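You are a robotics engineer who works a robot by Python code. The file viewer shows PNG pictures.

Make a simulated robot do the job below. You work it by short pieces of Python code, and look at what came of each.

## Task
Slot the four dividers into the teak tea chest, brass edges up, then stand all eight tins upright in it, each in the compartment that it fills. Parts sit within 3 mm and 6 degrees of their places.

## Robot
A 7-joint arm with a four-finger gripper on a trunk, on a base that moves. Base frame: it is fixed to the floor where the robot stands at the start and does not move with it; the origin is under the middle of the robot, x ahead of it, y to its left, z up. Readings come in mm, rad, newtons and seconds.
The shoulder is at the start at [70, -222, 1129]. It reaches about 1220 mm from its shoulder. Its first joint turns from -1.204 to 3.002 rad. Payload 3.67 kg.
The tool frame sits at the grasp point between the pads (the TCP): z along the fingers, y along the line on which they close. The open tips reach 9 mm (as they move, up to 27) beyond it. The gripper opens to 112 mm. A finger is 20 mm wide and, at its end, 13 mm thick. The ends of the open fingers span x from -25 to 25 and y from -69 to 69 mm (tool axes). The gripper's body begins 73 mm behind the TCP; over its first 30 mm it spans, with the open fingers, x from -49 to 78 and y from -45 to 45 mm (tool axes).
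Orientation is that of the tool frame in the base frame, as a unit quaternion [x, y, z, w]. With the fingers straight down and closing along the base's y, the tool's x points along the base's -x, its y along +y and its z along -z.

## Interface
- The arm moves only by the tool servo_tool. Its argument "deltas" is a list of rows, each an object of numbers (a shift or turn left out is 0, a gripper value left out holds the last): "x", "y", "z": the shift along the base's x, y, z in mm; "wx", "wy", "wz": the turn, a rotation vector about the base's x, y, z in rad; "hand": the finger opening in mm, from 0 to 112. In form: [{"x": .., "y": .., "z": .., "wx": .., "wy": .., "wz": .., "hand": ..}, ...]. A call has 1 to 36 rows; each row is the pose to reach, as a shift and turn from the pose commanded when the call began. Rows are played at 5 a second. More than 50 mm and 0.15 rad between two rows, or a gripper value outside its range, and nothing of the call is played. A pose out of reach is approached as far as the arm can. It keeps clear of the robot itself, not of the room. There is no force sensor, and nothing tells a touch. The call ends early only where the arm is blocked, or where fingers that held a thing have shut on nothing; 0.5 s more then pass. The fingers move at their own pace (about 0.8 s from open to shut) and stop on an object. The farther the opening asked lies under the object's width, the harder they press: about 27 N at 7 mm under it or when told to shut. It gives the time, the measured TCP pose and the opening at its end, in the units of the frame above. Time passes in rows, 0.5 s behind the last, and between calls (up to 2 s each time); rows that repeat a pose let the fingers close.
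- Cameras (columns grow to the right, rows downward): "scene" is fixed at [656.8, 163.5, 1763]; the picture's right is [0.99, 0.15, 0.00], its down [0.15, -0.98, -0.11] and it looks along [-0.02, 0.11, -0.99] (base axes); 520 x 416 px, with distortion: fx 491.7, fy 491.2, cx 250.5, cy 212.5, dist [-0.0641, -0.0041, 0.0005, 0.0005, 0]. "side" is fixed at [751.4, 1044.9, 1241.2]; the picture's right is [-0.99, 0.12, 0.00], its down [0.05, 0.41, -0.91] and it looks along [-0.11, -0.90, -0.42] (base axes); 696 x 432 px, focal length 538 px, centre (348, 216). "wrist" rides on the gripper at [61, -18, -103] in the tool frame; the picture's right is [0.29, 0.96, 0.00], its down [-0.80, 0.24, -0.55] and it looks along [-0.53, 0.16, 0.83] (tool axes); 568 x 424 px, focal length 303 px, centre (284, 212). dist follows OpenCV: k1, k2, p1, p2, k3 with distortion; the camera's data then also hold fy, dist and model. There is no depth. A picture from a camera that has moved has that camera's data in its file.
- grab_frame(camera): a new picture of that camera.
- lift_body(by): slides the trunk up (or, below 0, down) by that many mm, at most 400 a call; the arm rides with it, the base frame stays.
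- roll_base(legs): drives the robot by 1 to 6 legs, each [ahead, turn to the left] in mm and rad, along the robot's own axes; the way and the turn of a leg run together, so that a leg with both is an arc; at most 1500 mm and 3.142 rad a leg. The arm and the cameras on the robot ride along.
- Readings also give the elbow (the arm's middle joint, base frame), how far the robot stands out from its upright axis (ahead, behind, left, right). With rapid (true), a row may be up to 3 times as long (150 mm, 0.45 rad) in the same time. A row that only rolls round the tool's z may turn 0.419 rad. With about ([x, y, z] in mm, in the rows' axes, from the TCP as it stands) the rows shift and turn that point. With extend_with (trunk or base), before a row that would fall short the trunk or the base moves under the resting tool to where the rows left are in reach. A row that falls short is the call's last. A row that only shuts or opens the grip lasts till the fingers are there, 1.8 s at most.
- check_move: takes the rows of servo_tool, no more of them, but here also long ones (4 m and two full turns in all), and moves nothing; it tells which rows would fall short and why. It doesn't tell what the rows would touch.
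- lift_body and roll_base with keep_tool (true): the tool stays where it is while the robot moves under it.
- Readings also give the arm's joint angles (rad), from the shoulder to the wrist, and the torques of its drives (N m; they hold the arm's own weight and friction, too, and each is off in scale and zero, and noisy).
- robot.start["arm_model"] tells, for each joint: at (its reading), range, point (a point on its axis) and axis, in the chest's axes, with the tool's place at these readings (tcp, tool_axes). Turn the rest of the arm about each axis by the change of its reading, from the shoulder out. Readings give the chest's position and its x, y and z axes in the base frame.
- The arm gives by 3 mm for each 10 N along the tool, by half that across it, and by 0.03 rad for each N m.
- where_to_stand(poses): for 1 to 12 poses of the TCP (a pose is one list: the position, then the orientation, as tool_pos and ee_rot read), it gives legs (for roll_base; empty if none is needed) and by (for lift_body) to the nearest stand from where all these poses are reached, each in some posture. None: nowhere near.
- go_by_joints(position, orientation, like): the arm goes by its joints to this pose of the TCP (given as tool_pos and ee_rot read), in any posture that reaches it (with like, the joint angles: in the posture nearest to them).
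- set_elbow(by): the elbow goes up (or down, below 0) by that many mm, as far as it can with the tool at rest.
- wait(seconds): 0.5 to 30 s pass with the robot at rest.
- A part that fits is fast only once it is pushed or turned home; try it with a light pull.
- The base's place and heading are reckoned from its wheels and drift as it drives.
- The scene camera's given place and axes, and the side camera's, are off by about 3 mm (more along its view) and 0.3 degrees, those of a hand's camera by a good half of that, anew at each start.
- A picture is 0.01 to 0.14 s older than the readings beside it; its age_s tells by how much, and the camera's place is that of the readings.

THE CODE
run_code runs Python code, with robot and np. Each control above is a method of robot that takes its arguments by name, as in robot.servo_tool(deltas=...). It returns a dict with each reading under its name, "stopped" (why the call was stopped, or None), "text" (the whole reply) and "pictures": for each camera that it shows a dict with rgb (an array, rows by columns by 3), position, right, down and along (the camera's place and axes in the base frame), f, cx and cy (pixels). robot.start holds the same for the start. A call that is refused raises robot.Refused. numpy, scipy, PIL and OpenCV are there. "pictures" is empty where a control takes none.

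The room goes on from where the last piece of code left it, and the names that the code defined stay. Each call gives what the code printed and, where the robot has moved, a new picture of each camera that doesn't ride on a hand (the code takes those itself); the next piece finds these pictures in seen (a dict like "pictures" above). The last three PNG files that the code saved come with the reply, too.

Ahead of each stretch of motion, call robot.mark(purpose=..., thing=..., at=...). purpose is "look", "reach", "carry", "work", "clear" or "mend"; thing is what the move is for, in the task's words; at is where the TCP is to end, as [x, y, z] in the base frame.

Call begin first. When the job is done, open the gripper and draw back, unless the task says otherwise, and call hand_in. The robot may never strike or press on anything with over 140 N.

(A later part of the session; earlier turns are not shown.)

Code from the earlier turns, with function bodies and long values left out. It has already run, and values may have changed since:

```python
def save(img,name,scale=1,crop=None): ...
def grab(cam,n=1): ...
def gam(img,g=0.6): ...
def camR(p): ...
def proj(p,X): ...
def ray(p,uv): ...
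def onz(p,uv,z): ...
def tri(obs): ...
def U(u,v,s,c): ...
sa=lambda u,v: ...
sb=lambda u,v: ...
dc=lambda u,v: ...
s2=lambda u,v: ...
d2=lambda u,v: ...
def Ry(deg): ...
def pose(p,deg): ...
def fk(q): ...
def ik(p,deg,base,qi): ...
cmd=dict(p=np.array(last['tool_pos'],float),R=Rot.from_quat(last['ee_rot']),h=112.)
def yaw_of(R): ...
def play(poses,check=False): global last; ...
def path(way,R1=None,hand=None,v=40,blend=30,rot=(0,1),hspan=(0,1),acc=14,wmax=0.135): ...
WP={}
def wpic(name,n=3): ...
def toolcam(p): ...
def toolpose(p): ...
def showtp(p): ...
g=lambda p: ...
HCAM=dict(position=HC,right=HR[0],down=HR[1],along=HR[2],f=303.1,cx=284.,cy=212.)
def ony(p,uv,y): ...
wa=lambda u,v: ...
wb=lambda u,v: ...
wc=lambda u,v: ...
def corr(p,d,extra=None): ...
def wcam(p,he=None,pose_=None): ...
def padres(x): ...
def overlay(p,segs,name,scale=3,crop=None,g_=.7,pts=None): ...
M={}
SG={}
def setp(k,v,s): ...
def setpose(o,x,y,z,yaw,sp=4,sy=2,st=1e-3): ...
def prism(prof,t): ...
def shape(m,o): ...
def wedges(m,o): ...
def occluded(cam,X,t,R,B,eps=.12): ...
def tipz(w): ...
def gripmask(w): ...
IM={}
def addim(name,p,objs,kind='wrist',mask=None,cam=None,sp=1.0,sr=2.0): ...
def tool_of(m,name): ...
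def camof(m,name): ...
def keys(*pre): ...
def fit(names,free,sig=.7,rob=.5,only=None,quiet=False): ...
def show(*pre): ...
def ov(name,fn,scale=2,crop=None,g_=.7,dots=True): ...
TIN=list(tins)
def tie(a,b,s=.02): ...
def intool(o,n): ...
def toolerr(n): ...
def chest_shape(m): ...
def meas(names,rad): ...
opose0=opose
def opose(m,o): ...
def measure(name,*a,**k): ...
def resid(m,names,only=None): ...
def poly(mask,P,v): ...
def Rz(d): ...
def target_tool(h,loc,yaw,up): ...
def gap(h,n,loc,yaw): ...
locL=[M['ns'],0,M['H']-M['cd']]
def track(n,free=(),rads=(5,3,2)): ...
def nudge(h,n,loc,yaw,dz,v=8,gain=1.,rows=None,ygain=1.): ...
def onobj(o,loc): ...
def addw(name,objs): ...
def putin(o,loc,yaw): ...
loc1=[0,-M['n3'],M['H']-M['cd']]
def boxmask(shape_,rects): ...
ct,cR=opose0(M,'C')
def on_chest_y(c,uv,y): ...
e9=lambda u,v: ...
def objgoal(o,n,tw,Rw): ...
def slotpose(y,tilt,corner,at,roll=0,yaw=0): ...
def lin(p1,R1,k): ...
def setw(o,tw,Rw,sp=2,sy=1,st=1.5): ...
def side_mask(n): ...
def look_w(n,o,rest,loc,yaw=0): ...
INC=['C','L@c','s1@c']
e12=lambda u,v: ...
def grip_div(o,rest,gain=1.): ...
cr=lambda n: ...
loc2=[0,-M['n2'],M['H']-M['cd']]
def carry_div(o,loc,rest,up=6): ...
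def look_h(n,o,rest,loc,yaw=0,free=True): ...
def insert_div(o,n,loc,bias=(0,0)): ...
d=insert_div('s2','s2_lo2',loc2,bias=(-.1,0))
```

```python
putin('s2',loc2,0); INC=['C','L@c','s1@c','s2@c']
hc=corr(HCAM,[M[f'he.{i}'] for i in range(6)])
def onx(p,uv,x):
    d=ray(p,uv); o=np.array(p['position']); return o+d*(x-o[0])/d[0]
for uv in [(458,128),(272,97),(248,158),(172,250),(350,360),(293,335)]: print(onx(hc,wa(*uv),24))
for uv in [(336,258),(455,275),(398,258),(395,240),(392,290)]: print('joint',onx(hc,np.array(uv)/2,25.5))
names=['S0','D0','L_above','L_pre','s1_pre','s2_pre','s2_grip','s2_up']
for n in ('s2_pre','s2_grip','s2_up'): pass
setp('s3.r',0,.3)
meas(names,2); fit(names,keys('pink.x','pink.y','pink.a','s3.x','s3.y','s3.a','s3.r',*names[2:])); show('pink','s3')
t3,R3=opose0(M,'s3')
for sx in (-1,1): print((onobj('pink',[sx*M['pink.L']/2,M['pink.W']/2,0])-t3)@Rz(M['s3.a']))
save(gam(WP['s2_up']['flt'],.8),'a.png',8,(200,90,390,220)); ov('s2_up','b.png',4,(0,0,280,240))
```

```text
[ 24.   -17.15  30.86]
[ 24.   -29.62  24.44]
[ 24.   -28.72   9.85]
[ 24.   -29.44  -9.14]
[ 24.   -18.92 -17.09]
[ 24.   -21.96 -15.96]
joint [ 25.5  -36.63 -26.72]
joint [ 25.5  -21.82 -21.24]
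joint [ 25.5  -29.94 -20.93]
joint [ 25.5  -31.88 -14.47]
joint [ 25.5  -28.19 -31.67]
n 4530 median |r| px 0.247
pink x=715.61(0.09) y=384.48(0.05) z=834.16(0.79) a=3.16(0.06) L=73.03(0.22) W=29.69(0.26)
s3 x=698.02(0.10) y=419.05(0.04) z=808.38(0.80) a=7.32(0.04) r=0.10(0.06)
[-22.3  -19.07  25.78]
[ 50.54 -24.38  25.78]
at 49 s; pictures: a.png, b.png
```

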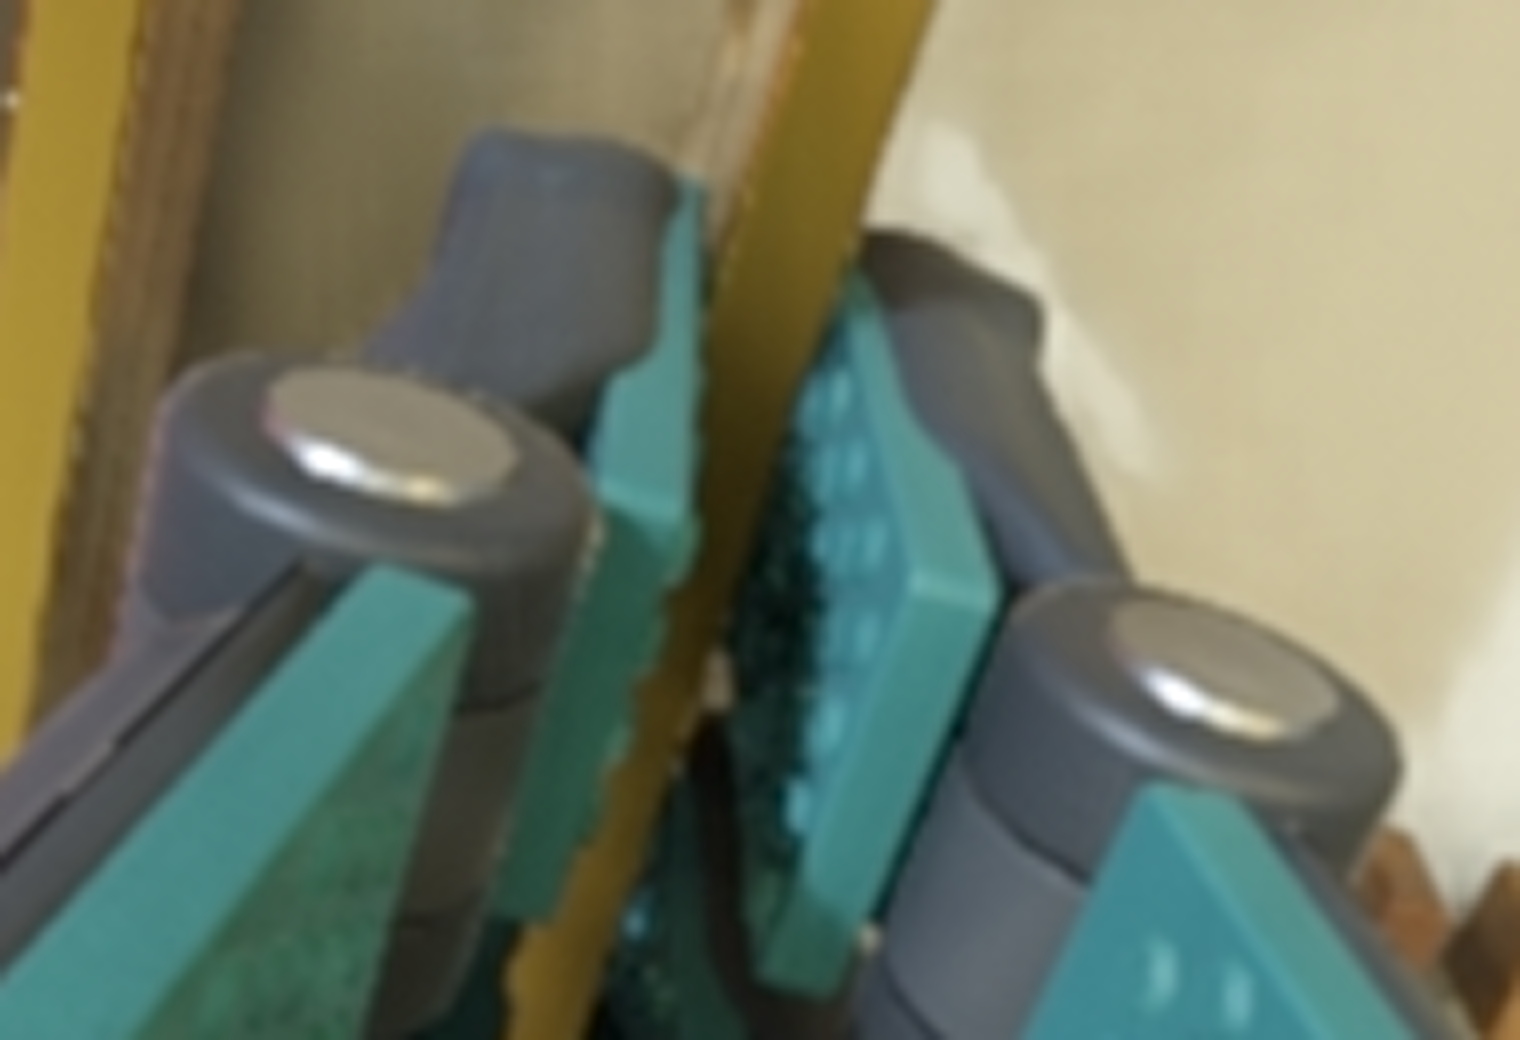

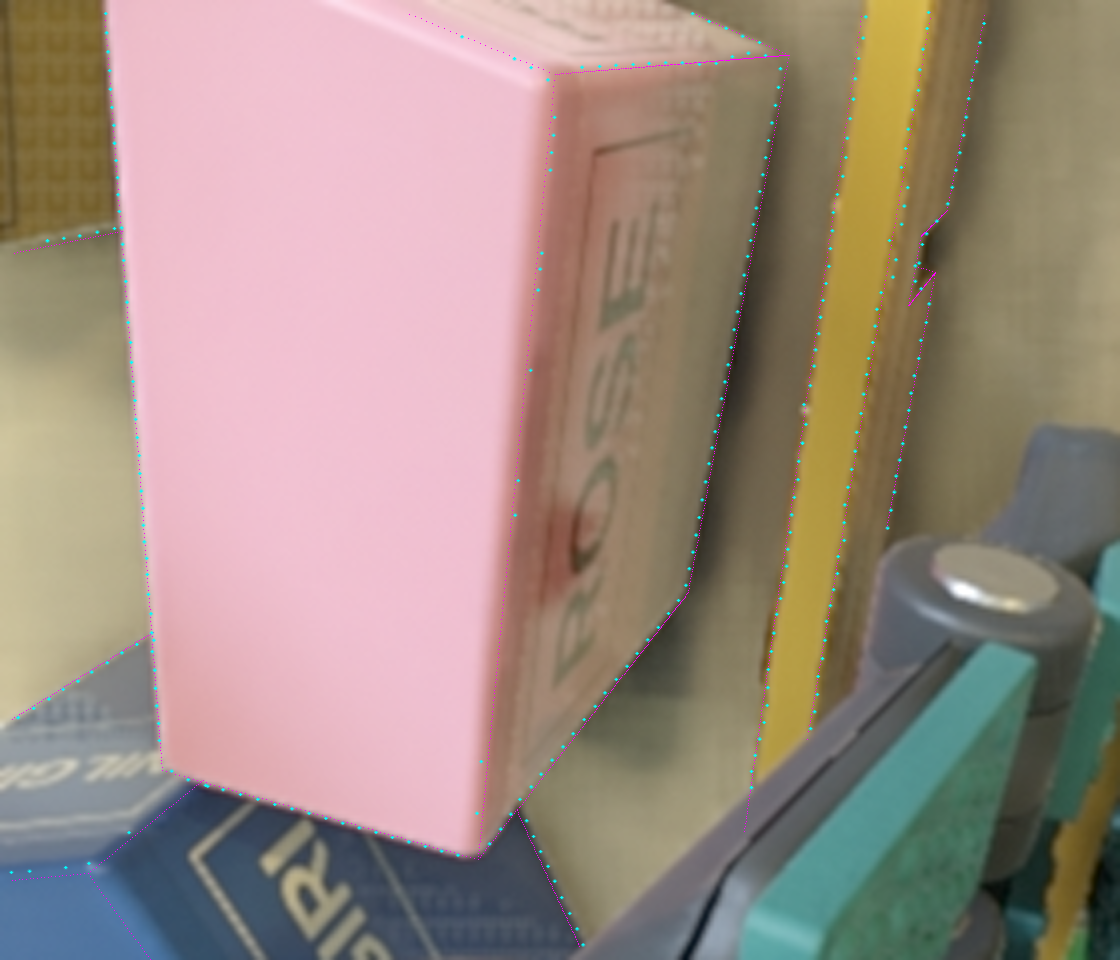

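```python
robot.mark(purpose='clear',thing='short divider',at=[787,119,870])
p0=cmd['p'].copy()
r=play([(p0+[0,0,1],cmd['R'],13)])
gp3=onobj('s3',[33,1.5,11]); hp=gp3+[0,0,48]-[.7,1.0,-.8]
robot.mark(purpose='reach',thing='short divider',at=[float(v) for v in gp3])
pp=path([[p0[0],p0[1],893],[hp[0],hp[1],896],hp+[0,0,2.5]],Ry(7.4),blend=[35,27],rot=(.15,.8),acc=9); pp+=[(hp,pp[-1][1],None)]
r=play(pp)
p=wpic('s3_ab'); addw('s3_ab',['s3']+TIN); track('s3_ab'); intool('s3','s3_ab'); ov('s3_ab','a.png',2)
save(gam(p['flt'],.8),'b.png',8,(230,90,360,170))
```

```text
t 50.2 rows 1 stopped None pos [786.7, 120.1, 823.7] err [-1.07  0.59 -0.06] rot err mrad [ 6.28 -5.71 -0.38] w 13.0
  q [1.885, 1.098, 1.012, 2.094, 1.552, 1.257, -1.672] tau [33.67, -11.57, 18.25, 2.6, -0.02, 0.22, 0.1] trunk [-577.0, 263.0]
t 53.8 rows 15 stopped None pos [731.3, 424.5, 866.6] err [ 1.44  0.77 -1.58] rot err mrad [3.99 0.26 0.92] w 13.0
  q [1.812, 0.503, 1.175, 1.735, 1.74, 1.264, -1.506] tau [47.01, -3.09, 19.92, -0.58, 0.0, 0.08, -0.16] trunk [-577.0, 263.0]
n 311 median |r| px 0.373
s3_ab tool [731.32 424.67 866.75] vs cmd [ 1.46  0.94 -1.43] [-0.59  0.53  2.03] vs read [0.02 0.17 0.15] vs cam [ 0.43  0.67 -0.81]
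s3 in tool [33.72 -1.19 58.39] yaw,pitch,roll [-0.19 -0.03  0.13]
at 54 s; pictures: scene, side, a.png, b.png
```

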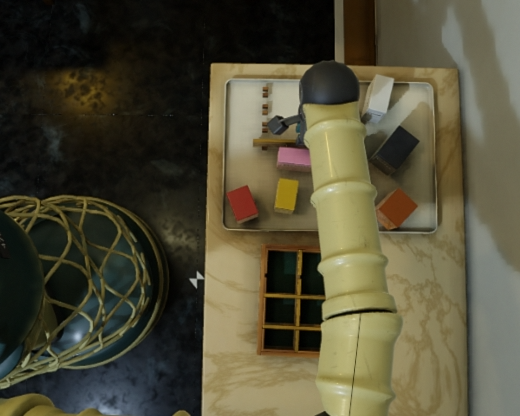

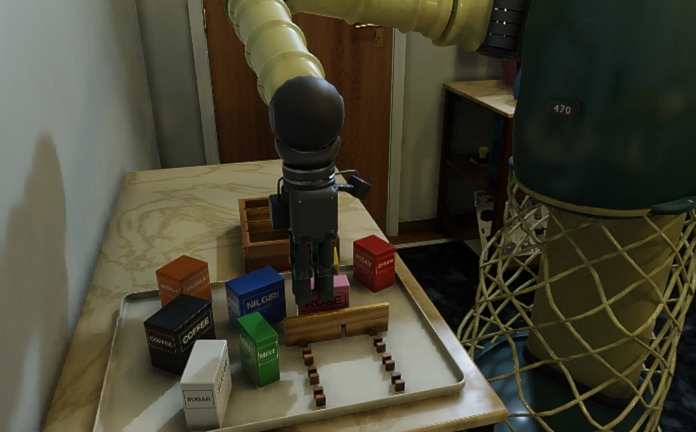

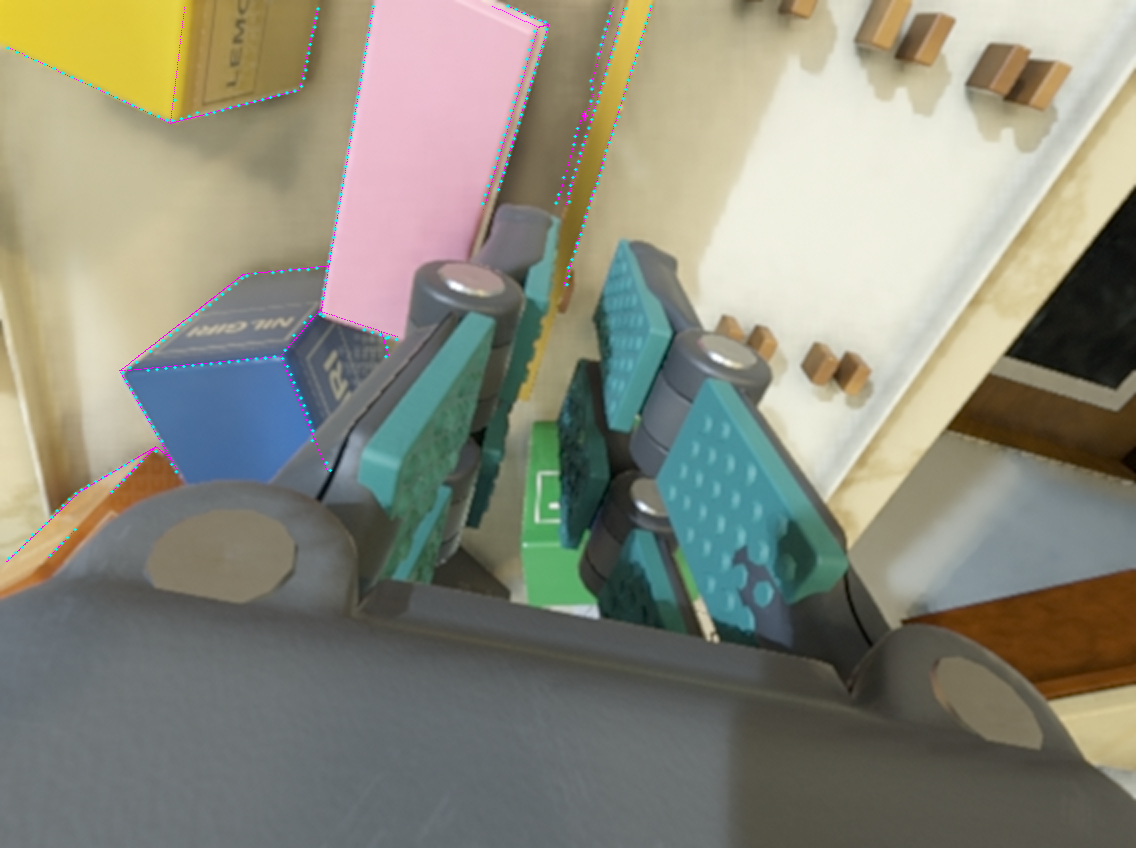

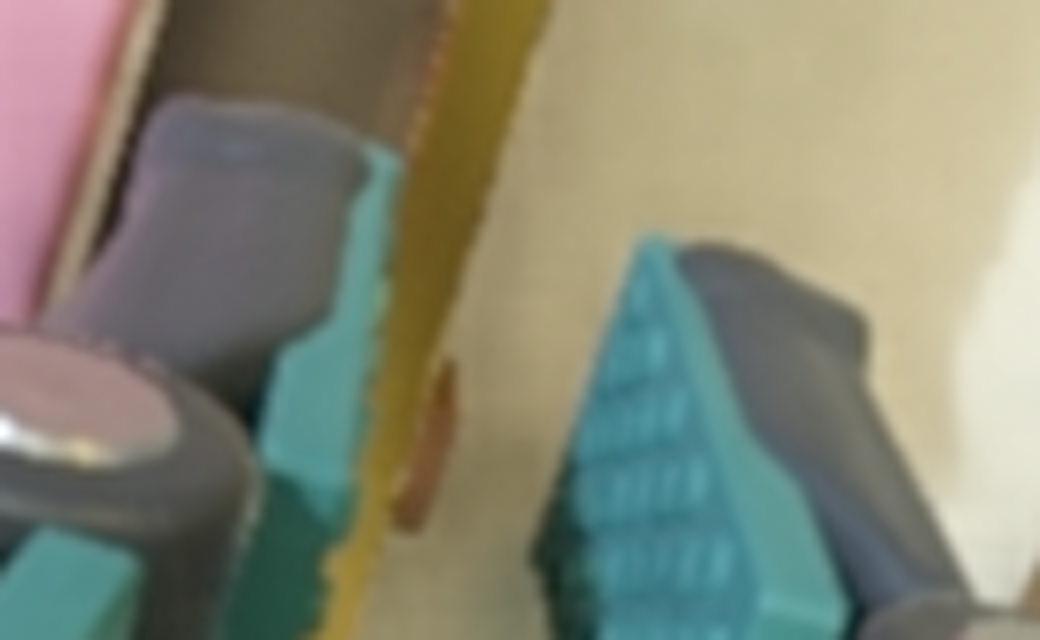

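```python
r=play(path([cmd['p']+[0,0,-48]],v=12,acc=5))
p=wpic('s3_pre'); addw('s3_pre',['s3']+TIN); track('s3_pre'); intool('s3','s3_pre'); ov('s3_pre','a.png',2)
```

```text
t 55.7 rows 7 stopped None pos [729.7, 425.7, 821.5] err [-0.16  1.97  1.32] rot err mrad [2.   0.13 2.92] w 13.0
  q [1.765, 0.489, 1.143, 1.726, 1.695, 1.215, -1.492] tau [46.95, -1.81, 19.5, -0.53, -0.11, 0.02, -0.07] trunk [-577.0, 263.0]
n 232 median |r| px 0.463
s3_pre tool [729.53 424.87 820.33] vs cmd [-0.33  1.14  0.15] [ 1.24  2.51 -0.48] vs read [-0.17 -0.83 -1.17] vs cam [-0.35  0.21 -0.42]
s3 in tool [31.97 -1.74 12.02] yaw,pitch,roll [-0.05 -0.13  0.01]
at 56 s; pictures: scene, side, a.png
```

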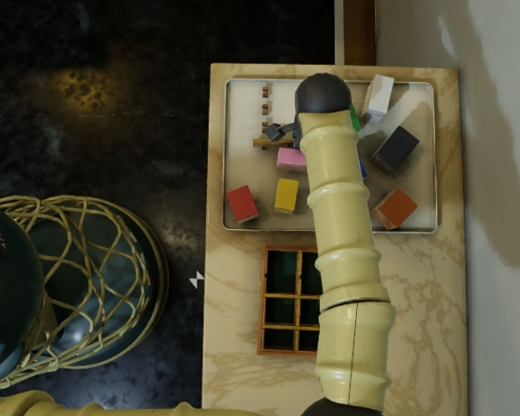

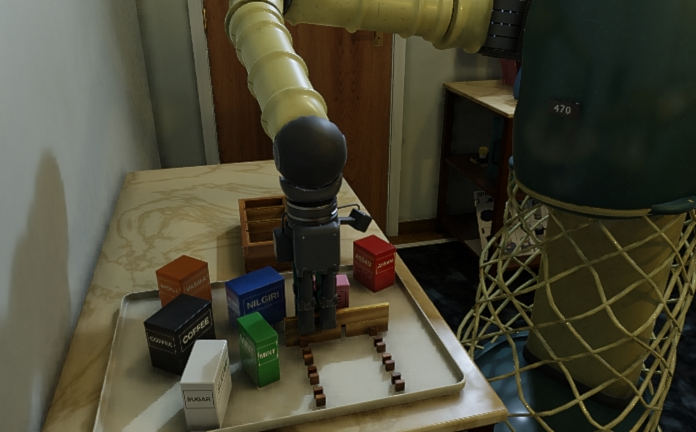

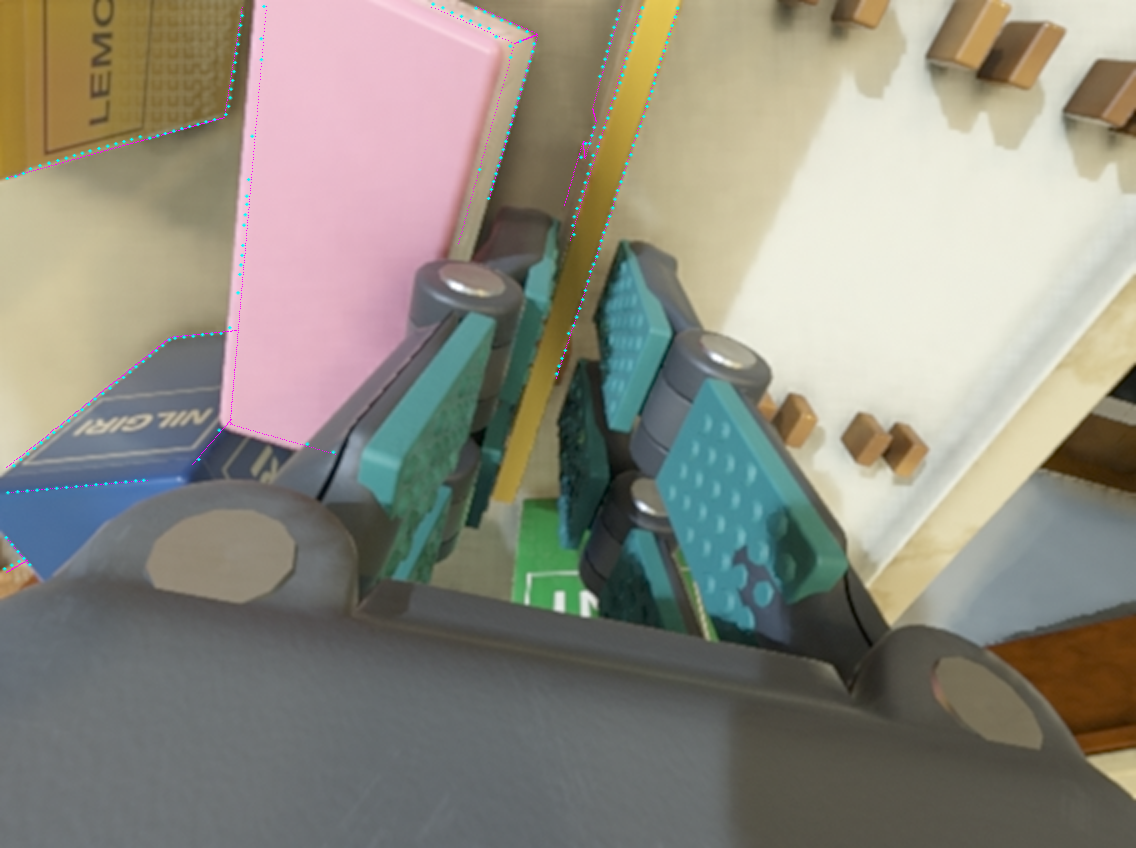

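```python
pg=cmd['p']+cmd['R'].apply([0,-1.2,0])
r=play([(pg,cmd['R'],0),(pg,cmd['R'],0)])
n='s3_grip'; p=wpic(n); addw(n,TIN); track(n); d,e=intool('s3',n)
setpose('s3@h',-d[0],0.2,-d[2],0,sp=.5,sy=.1,st=.3); setp('s3@h.p',e[1],.1)
addw1=addw
def addw(name,objs):
    addw1(name,objs)
    if name.startswith('s3') and WP[name]['read']['width']<8:
        IM[name]['mask']=poly(IM[name]['mask'],[(470,530),(505,530),(525,470),(480,470)],1)
        IM[name]['mask']=poly(IM[name]['mask'],[(511,506),(528,512),(546,440),(536,438)],0)
addw(n,['s3@h']+TIN); track(n,['s3@h'],(3,2)); show('s3@h'); ov(n,'a.png',2)
```

```text
t 56.2 rows 2 stopped None pos [730.3, 423.5, 821.6] err [0.29 0.96 1.42] rot err mrad [3.99 0.26 2.92] w 6.2
  q [1.765, 0.49, 1.143, 1.728, 1.695, 1.213, -1.492] tau [47.4, -2.86, 19.55, -0.2, 0.06, 0.25, 0.0] trunk [-577.0, 263.0]
n 203 median |r| px 0.382
s3_grip tool [730.09 423.73 819.8 ] vs cmd [ 0.08  1.19 -0.38] [-1.18  1.59  1.1 ] vs read [-0.21  0.23 -1.8 ] vs cam [-0.41  0.62 -1.28]
s3 in tool [32.39 -0.46 11.48] yaw,pitch,roll [-0.14 -0.1   0.16]
n 288 median |r| px 0.377
s3_grip tool [730.09 423.72 819.8 ] vs cmd [ 0.07  1.18 -0.39] [-1.17  1.59  1.1 ] vs read [-0.21  0.22 -1.8 ] vs cam [-0.41  0.61 -1.28]
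s3@h x=-32.18(0.31) y=0.29(0.08) z=-11.54(0.41) a=-0.01(0.08) r=-0.21(0.25) p=-0.11(0.10)
at 56 s; pictures: scene, side, a.png
```

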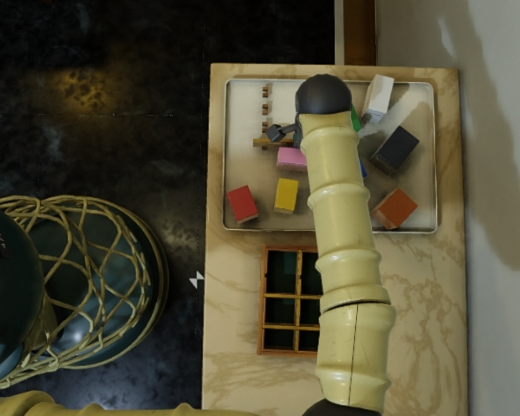

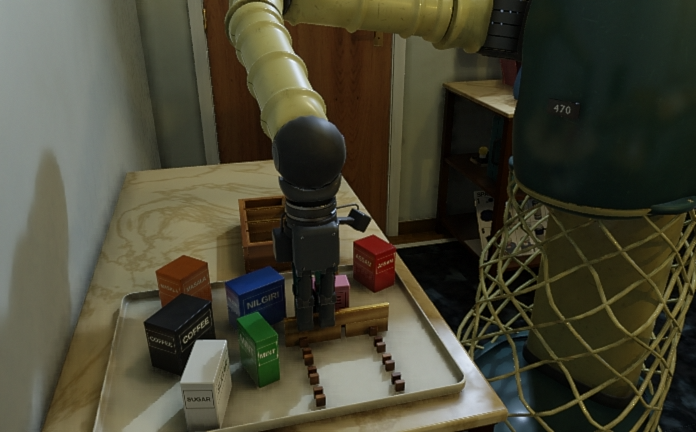

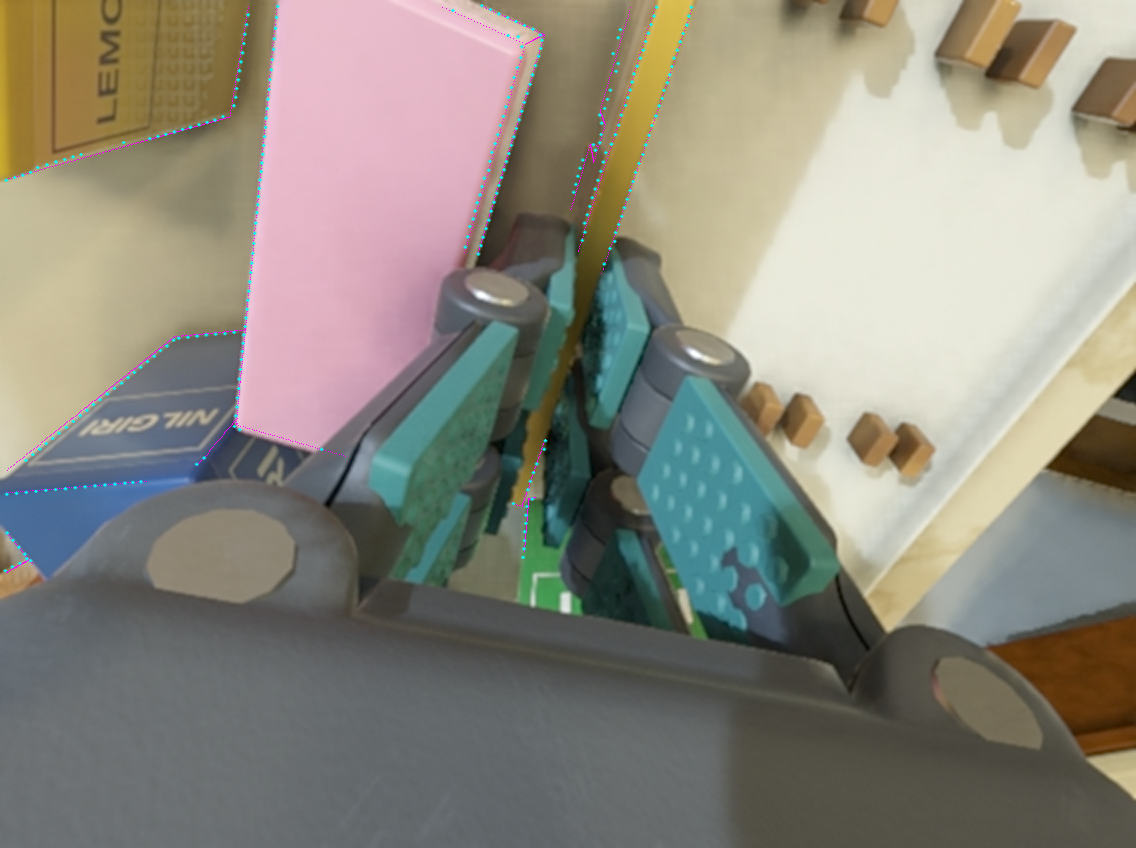

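```python
loc3=[0,-M['n1'],M['H']-M['cd']]
tp,tR=target_tool('s3@h',loc3,0,0)
robot.mark(purpose='carry',thing='short divider',at=[float(v) for v in tp])
p0=cmd['p'].copy()
r=play([(p0+[0,0,z],cmd['R'],None) for z in (1.5,6,12,18)])
p=wpic('s3_up'); addw('s3_up',['s3@h']+TIN); track('s3_up'); intool('s3','s3_up')
rr=resid(M,['s3_up'],['s3@h']); print(len(rr),np.median(abs(rr)))
save(np.hstack([cr('s3_grip'),cr('s3_up')]),'c.png',3)
if len(rr)>55 and np.median(abs(rr))<.6:
    setpose('s3@h',M['s3@h.x'],.2,M['s3@h.z'],0,sp=.35,sy=.1,st=.3)
    d=carry_div('s3',loc3,[])
```

```text
t 57.5 rows 4 stopped None pos [729.4, 423.2, 839.3] err [-0.61  0.66  1.12] rot err mrad [3.99 0.26 2.92] w 6.2
  q [1.787, 0.497, 1.152, 1.737, 1.714, 1.232, -1.496] tau [47.6, -1.94, 19.75, -0.77, 0.06, 0.32, -0.05] trunk [-577.0, 263.0]
n 324 median |r| px 0.459
s3_up tool [729.63 423.15 839.29] vs cmd [-0.38  0.61  1.11] [-1.52  2.26  1.41] vs read [ 0.23 -0.05 -0.01] vs cam [-0.57  0.12  0.41]
s3 in tool [31.8   0.09 30.99] yaw,pitch,roll [-0.16 -0.14  0.17]
78 0.45507450578247505
t 61.1 rows 15 stopped None pos [792.5, 156.9, 878.7] err [ 1.11 -1.06  0.93] rot err mrad [-1.91 -2.09  3.9 ] w 6.2
  q [1.929, 1.031, 1.072, 2.054, 1.644, 1.321, -1.667] tau [35.24, -10.58, 18.99, 1.12, -0.12, 0.04, 0.07] trunk [-577.0, 263.0]
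n 695 median |r| px 0.347
s3_lo tool [792.33 156.95 878.13] vs cmd [ 0.93 -1.01  0.36] [ 4.86 -2.35  1.77] vs read [-0.17  0.05 -0.57] vs cam [-0.46 -0.31  0.05]
s3@h x=-31.97(0.27) y=0.38(0.05) z=-11.47(0.22) a=-0.07(0.07) r=-1.05(0.12) p=0.09(0.22)
off its place (bottom ends, top): [ 1.31 -1.8  51.83] [ 1.31 -1.71 51.99] [ 1.26 -1.12 51.9 ]
at 61 s; pictures: scene, side, c.png, a.png, b.png
```

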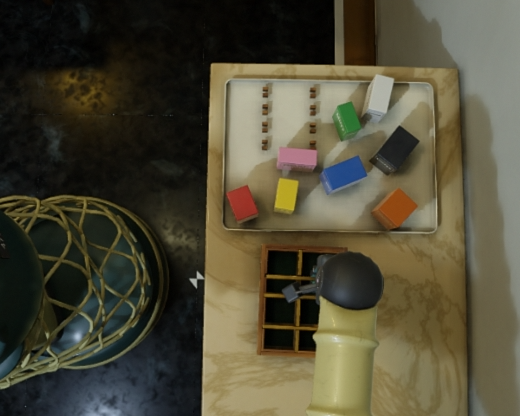

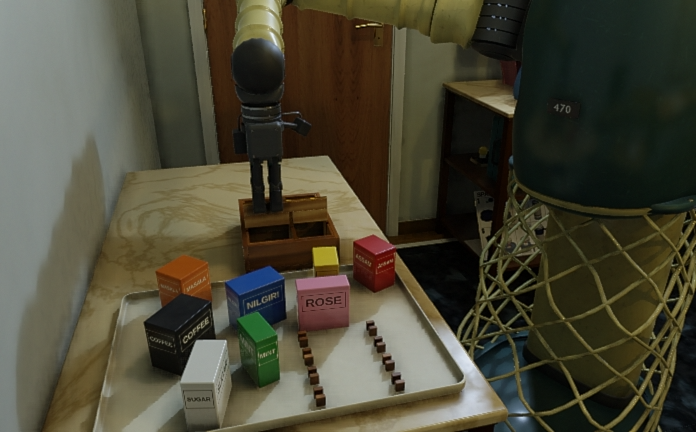

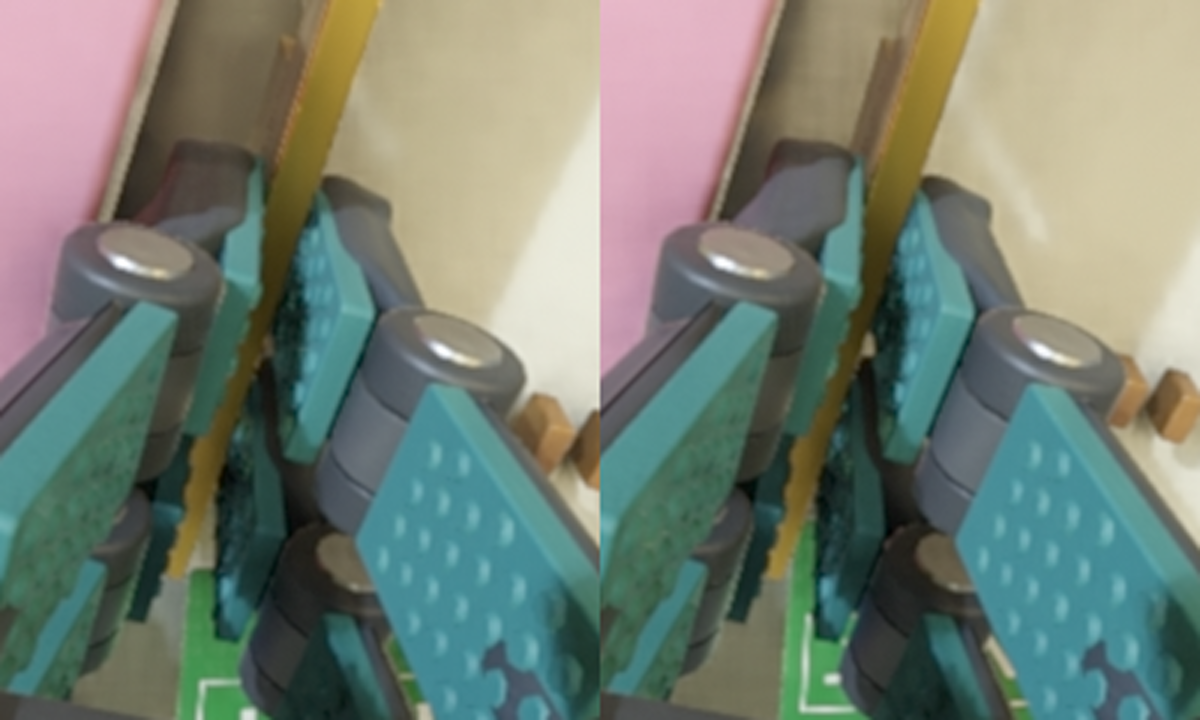

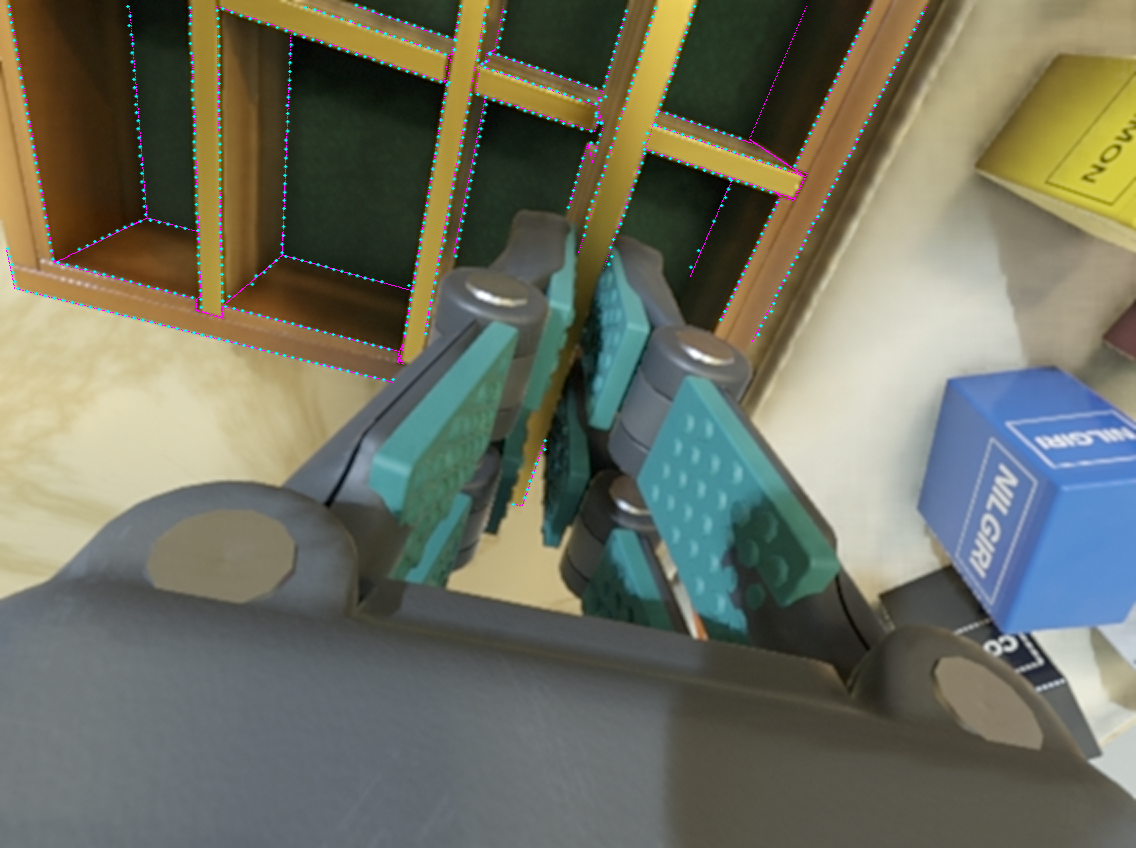

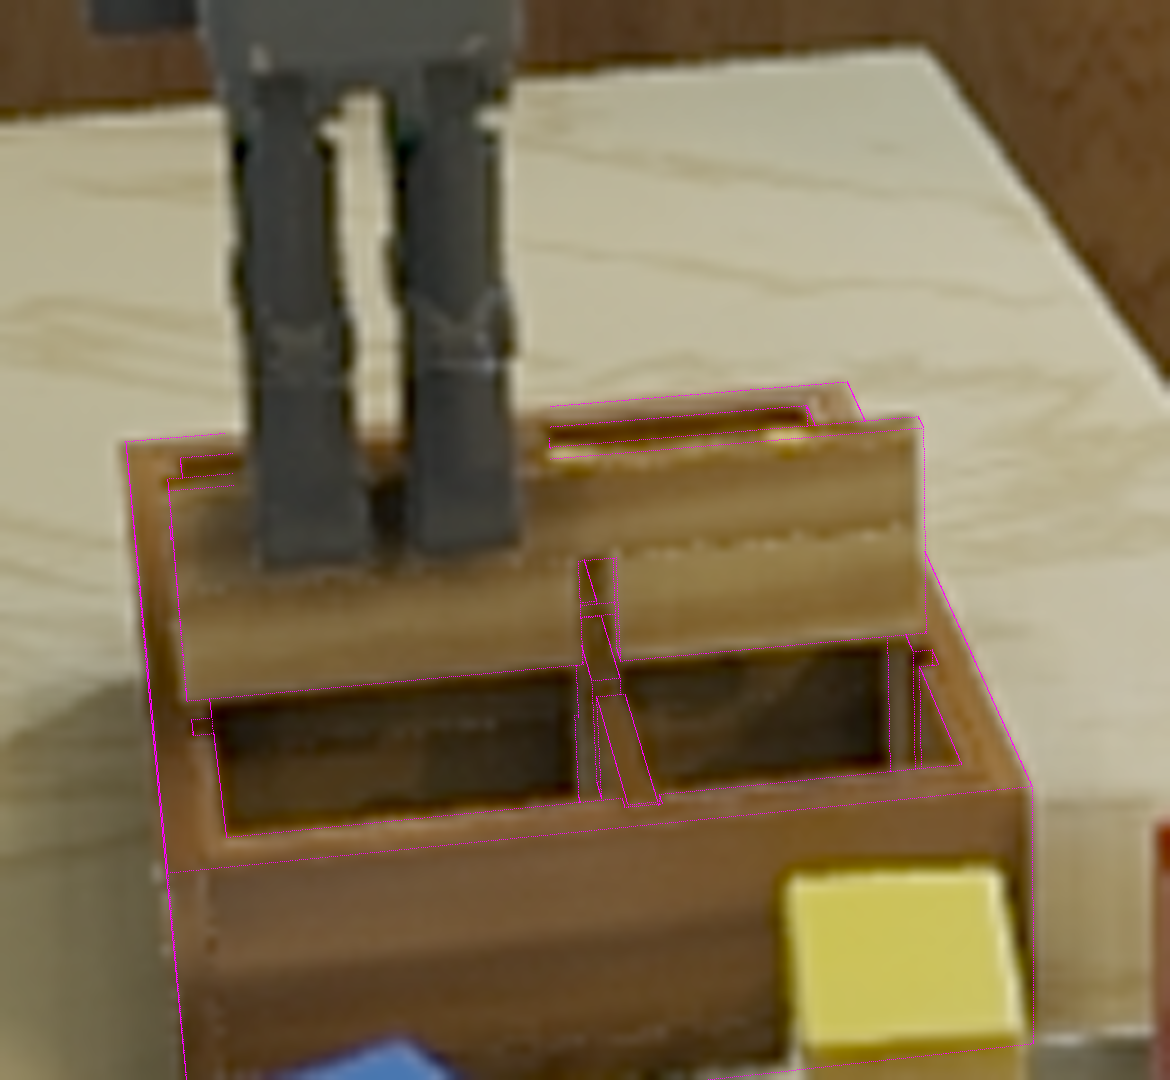

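```python
track('s3_lo',['L@c','s1@c','s2@c'],(2,2)); gap('s1@c','s3_lo',loc1,0); gap('s2@c','s3_lo',loc2,0); gap('L@c','s3_lo',locL,-90); d=gap('s3@h','s3_lo',loc3,0)
ov('s3_lo','a.png',9,(250,0,380,130))
```

```text
n 693 median |r| px 0.205
n 671 median |r| px 0.204
s3_lo tool [792.43 157.78 877.47] vs cmd [ 1.03 -0.17 -0.3 ] [-0.49 -3.08  1.34] vs read [-0.07  0.88 -1.23] vs cam [-0.36  0.53 -0.61]
off its place (bottom ends, top): [ 0.    1.15 -0.07] [ 0.    0.89 -0.07] [ 0.    1.02 -0.07]
off its place (bottom ends, top): [-0.01  1.05  0.05] [-0.01  0.7   0.05] [-0.01  0.87  0.05]
off its place (bottom ends, top): [0.09 0.62 0.22] [0.78 0.62 0.22] [0.43 0.62 0.22]
off its place (bottom ends, top): [ 1.5  -1.24 51.15] [ 1.5  -1.21 51.36] [ 1.43 -0.35 51.25]
at 61 s; pictures: a.png
```

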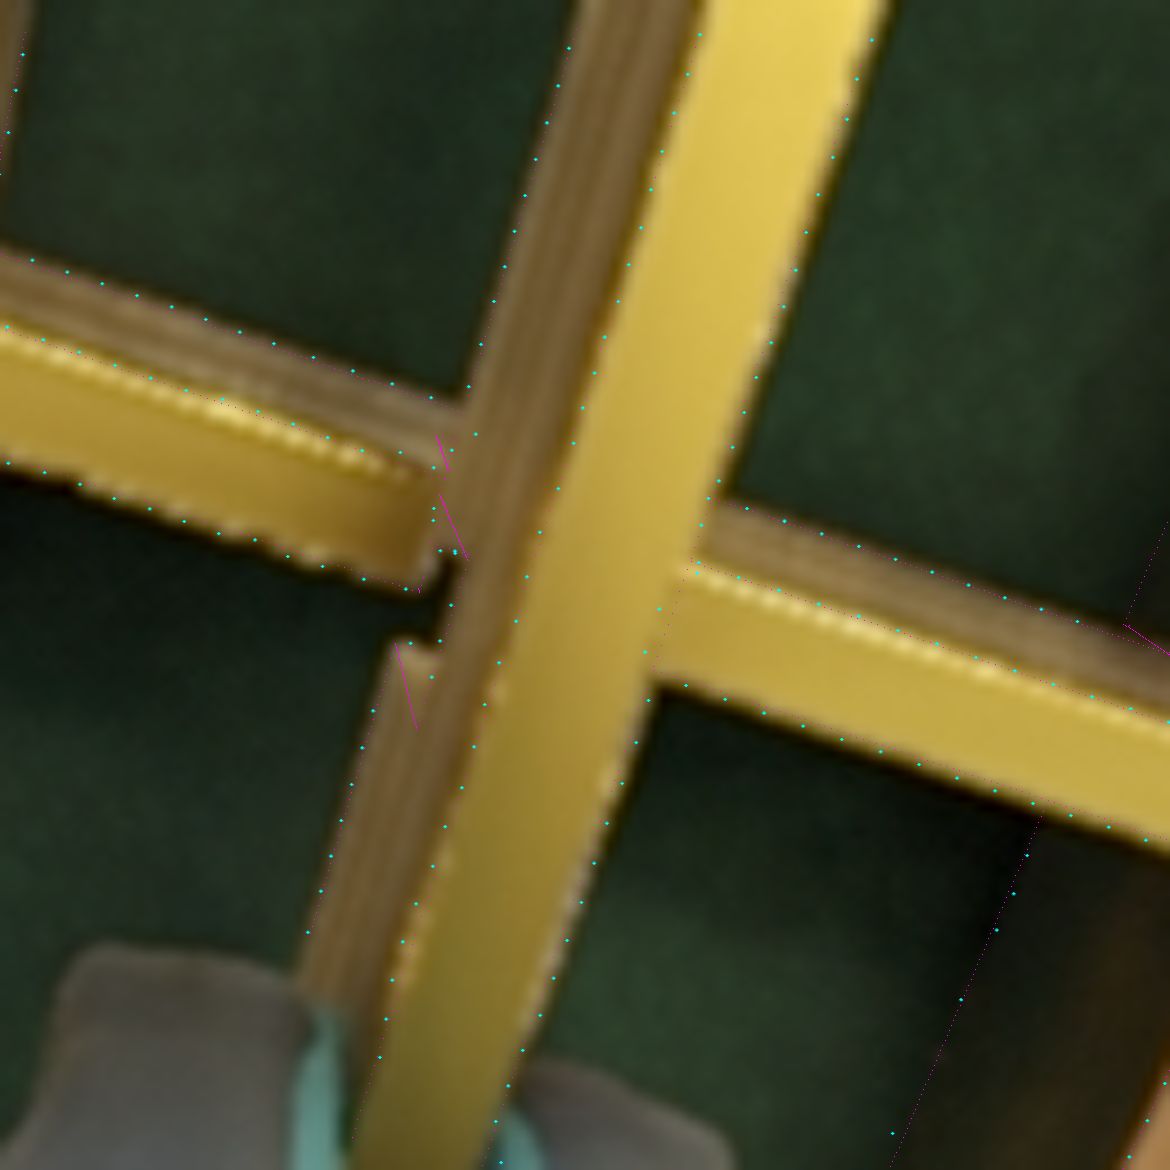

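```python
tw,Rw=slotpose(-M['n1']+.1,0,0,(.4,1.8),roll=-.3,yaw=0); p1,R1=objgoal('s3@h','s3_lo',tw,Rw); print(p1-cmd['p'])
r=play(lin(p1,R1,2))
d=look_h('s3_lo2','s3@h',[],loc3,free=False)
```

```text
[-1.06  0.43 -3.92]
t 61.8 rows 2 stopped None pos [790.6, 159.3, 875.2] err [0.27 0.91 1.35] rot err mrad [ 0.37 -4.05  4.  ] w 6.2
  q [1.923, 1.035, 1.072, 2.061, 1.639, 1.306, -1.663] tau [34.63, -10.35, 19.42, 1.4, 0.01, 0.05, -0.03] trunk [-577.0, 263.0]
n 694 median |r| px 0.219
s3_lo2 tool [790.17 158.8  873.69] vs cmd [-0.16  0.41 -0.16] [-0.07 -4.31  1.64] vs read [-0.43 -0.5  -1.51] vs cam [-0.43  0.08 -0.84]
s3@h x=-31.97(0.27) y=0.38(0.05) z=-11.47(0.22) a=-0.07(0.07) r=-1.05(0.12) p=0.09(0.22)
off its place (bottom ends, top): [-0.67  0.75 47.44] [-0.67  0.82 47.6 ] [-0.72  1.   47.52]
at 62 s; pictures: scene, side, a.png, b.png
```

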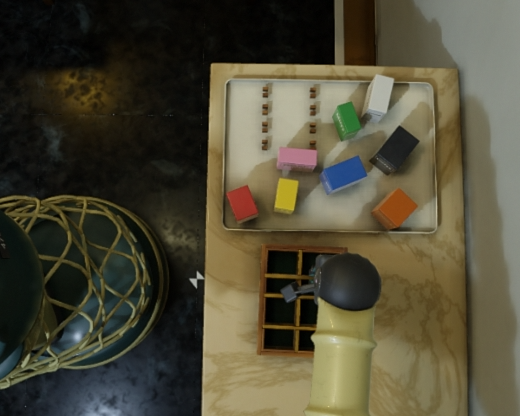

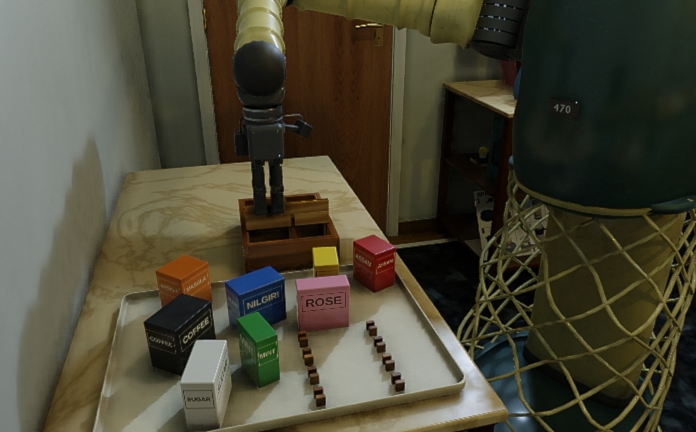

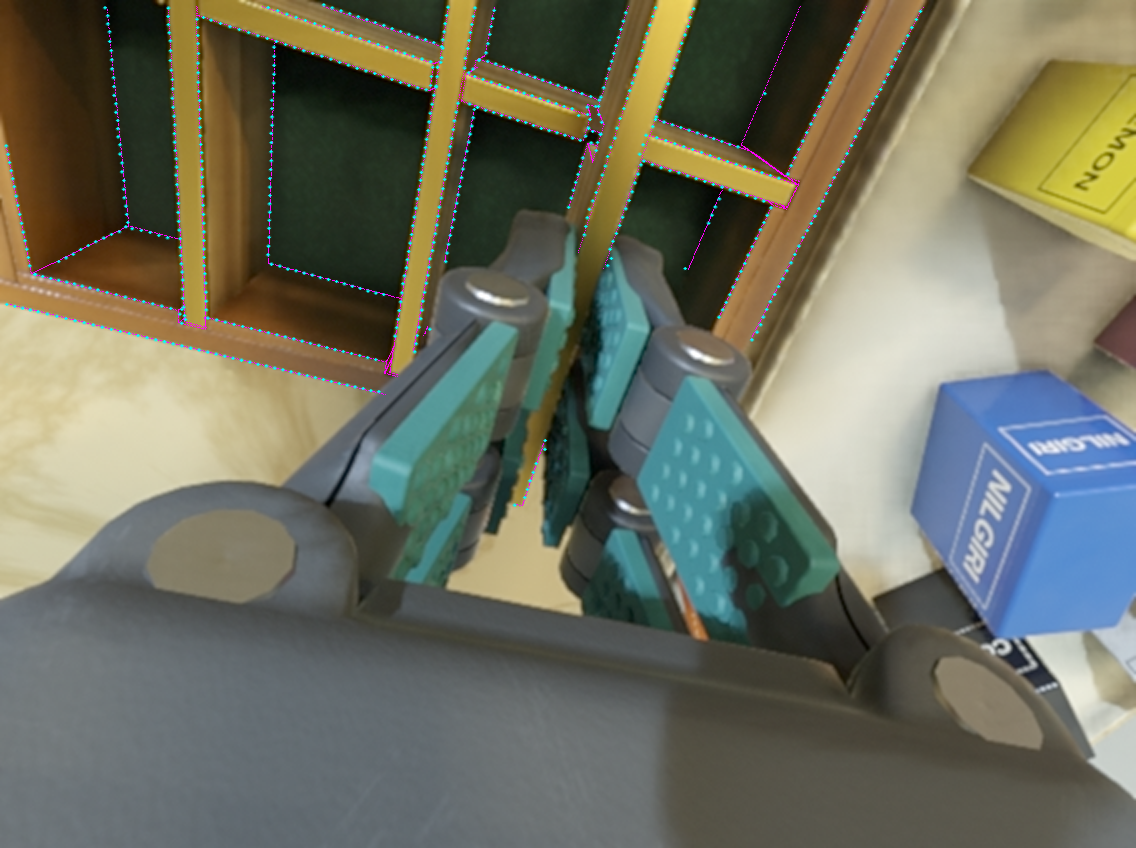

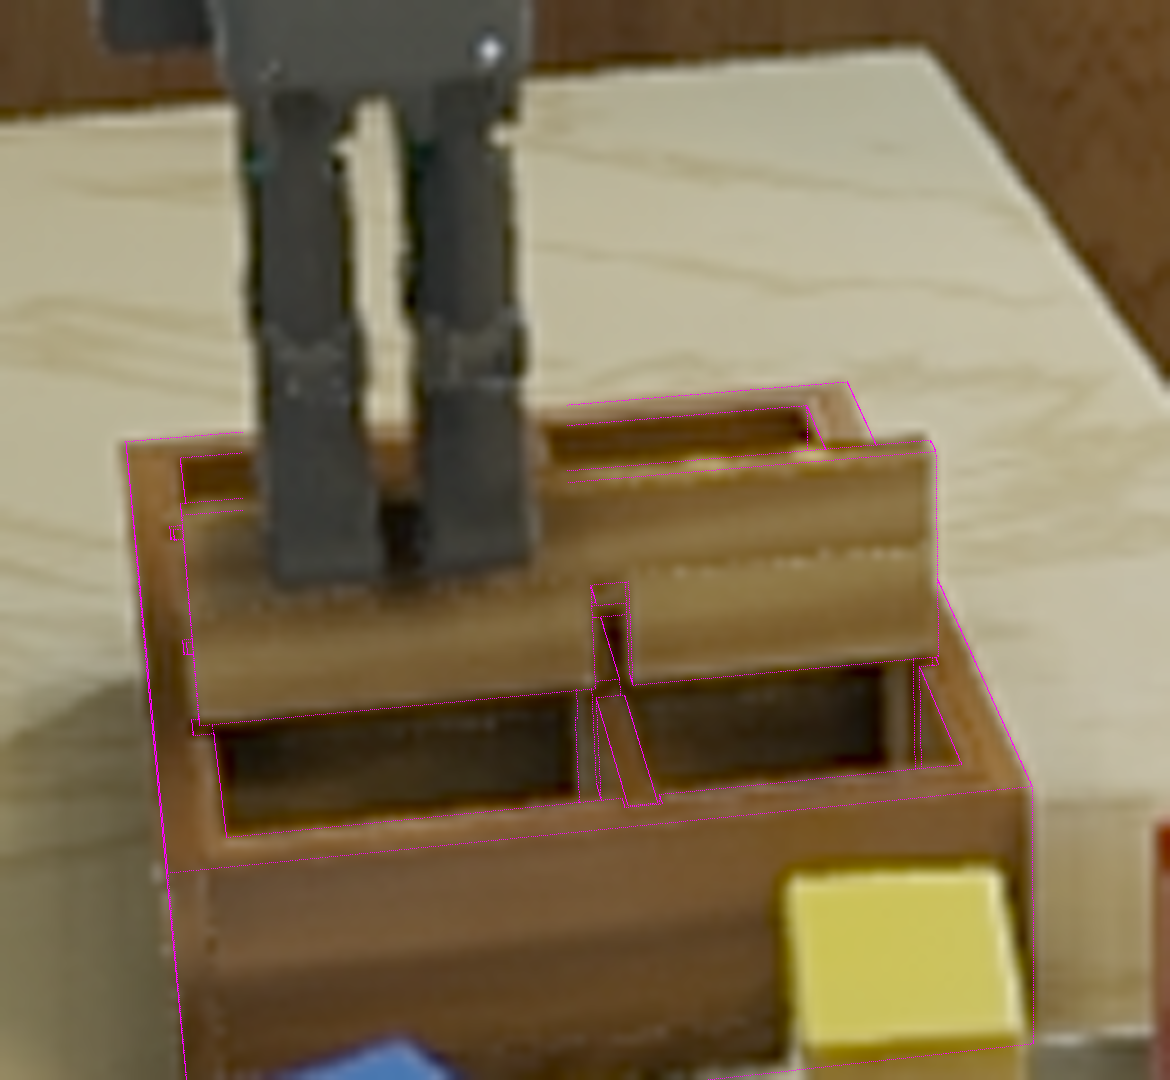

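```python
d=insert_div('s3','s3_lo2',loc3,bias=(-.17,.25))
```

```text
correction [ 0.59 -0.58  0.  ] -0.0
t 62.7 rows 3 stopped None pos [790.1, 158.2, 869.1] err [-0.66  0.14  0.25] rot err mrad [ 0.37 -4.05  4.  ] w 6.2
  q [1.916, 1.037, 1.068, 2.059, 1.632, 1.299, -1.663] tau [34.94, -10.7, 19.42, 1.38, 0.03, 0.09, -0.04] trunk [-577.0, 263.0]
n 696 median |r| px 0.206
s3_in tool [790.43 157.75 868.52] vs cmd [-0.32 -0.31 -0.32] [ 0.96 -4.32  1.84] vs read [ 0.33 -0.45 -0.58] vs cam [-0.41 -0.1  -0.5 ]
s3@h x=-31.97(0.27) y=0.38(0.05) z=-11.47(0.22) a=-0.07(0.07) r=-1.05(0.12) p=0.09(0.22)
off its place (bottom ends, top): [-0.5  -0.27 42.25] [-0.5  -0.18 42.43] [-0.56 -0.06 42.34]
lag -0.2994795698132293 held res 0.22241169943343655
t 64.4 rows 7 stopped None pos [790.6, 158.1, 825.9] err [-0.49 -0.15  0.69] rot err mrad [ 0.37 -4.05  4.  ] w 6.2
  q [1.857, 1.025, 1.049, 2.047, 1.578, 1.246, -1.653] tau [36.17, -8.42, 18.79, 2.73, -0.06, 0.06, 0.07] trunk [-577.0, 263.0]
n 725 median |r| px 0.222
s3_home tool [791.19 158.57 825.78] vs cmd [0.11 0.32 0.58] [ 1.36 -3.36  1.97] vs read [ 0.59  0.47 -0.12] vs cam [ 0.    0.35 -0.04]
s3@h x=-31.97(0.27) y=0.38(0.05) z=-11.47(0.22) a=-0.07(0.07) r=-1.05(0.12) p=0.09(0.22)
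off its place (bottom ends, top): [ 0.29  0.5  -0.43] [ 0.29  0.6  -0.37] [ 0.27  0.7  -0.4 ]
at 64 s; pictures: scene, side, a.png, b.png
```

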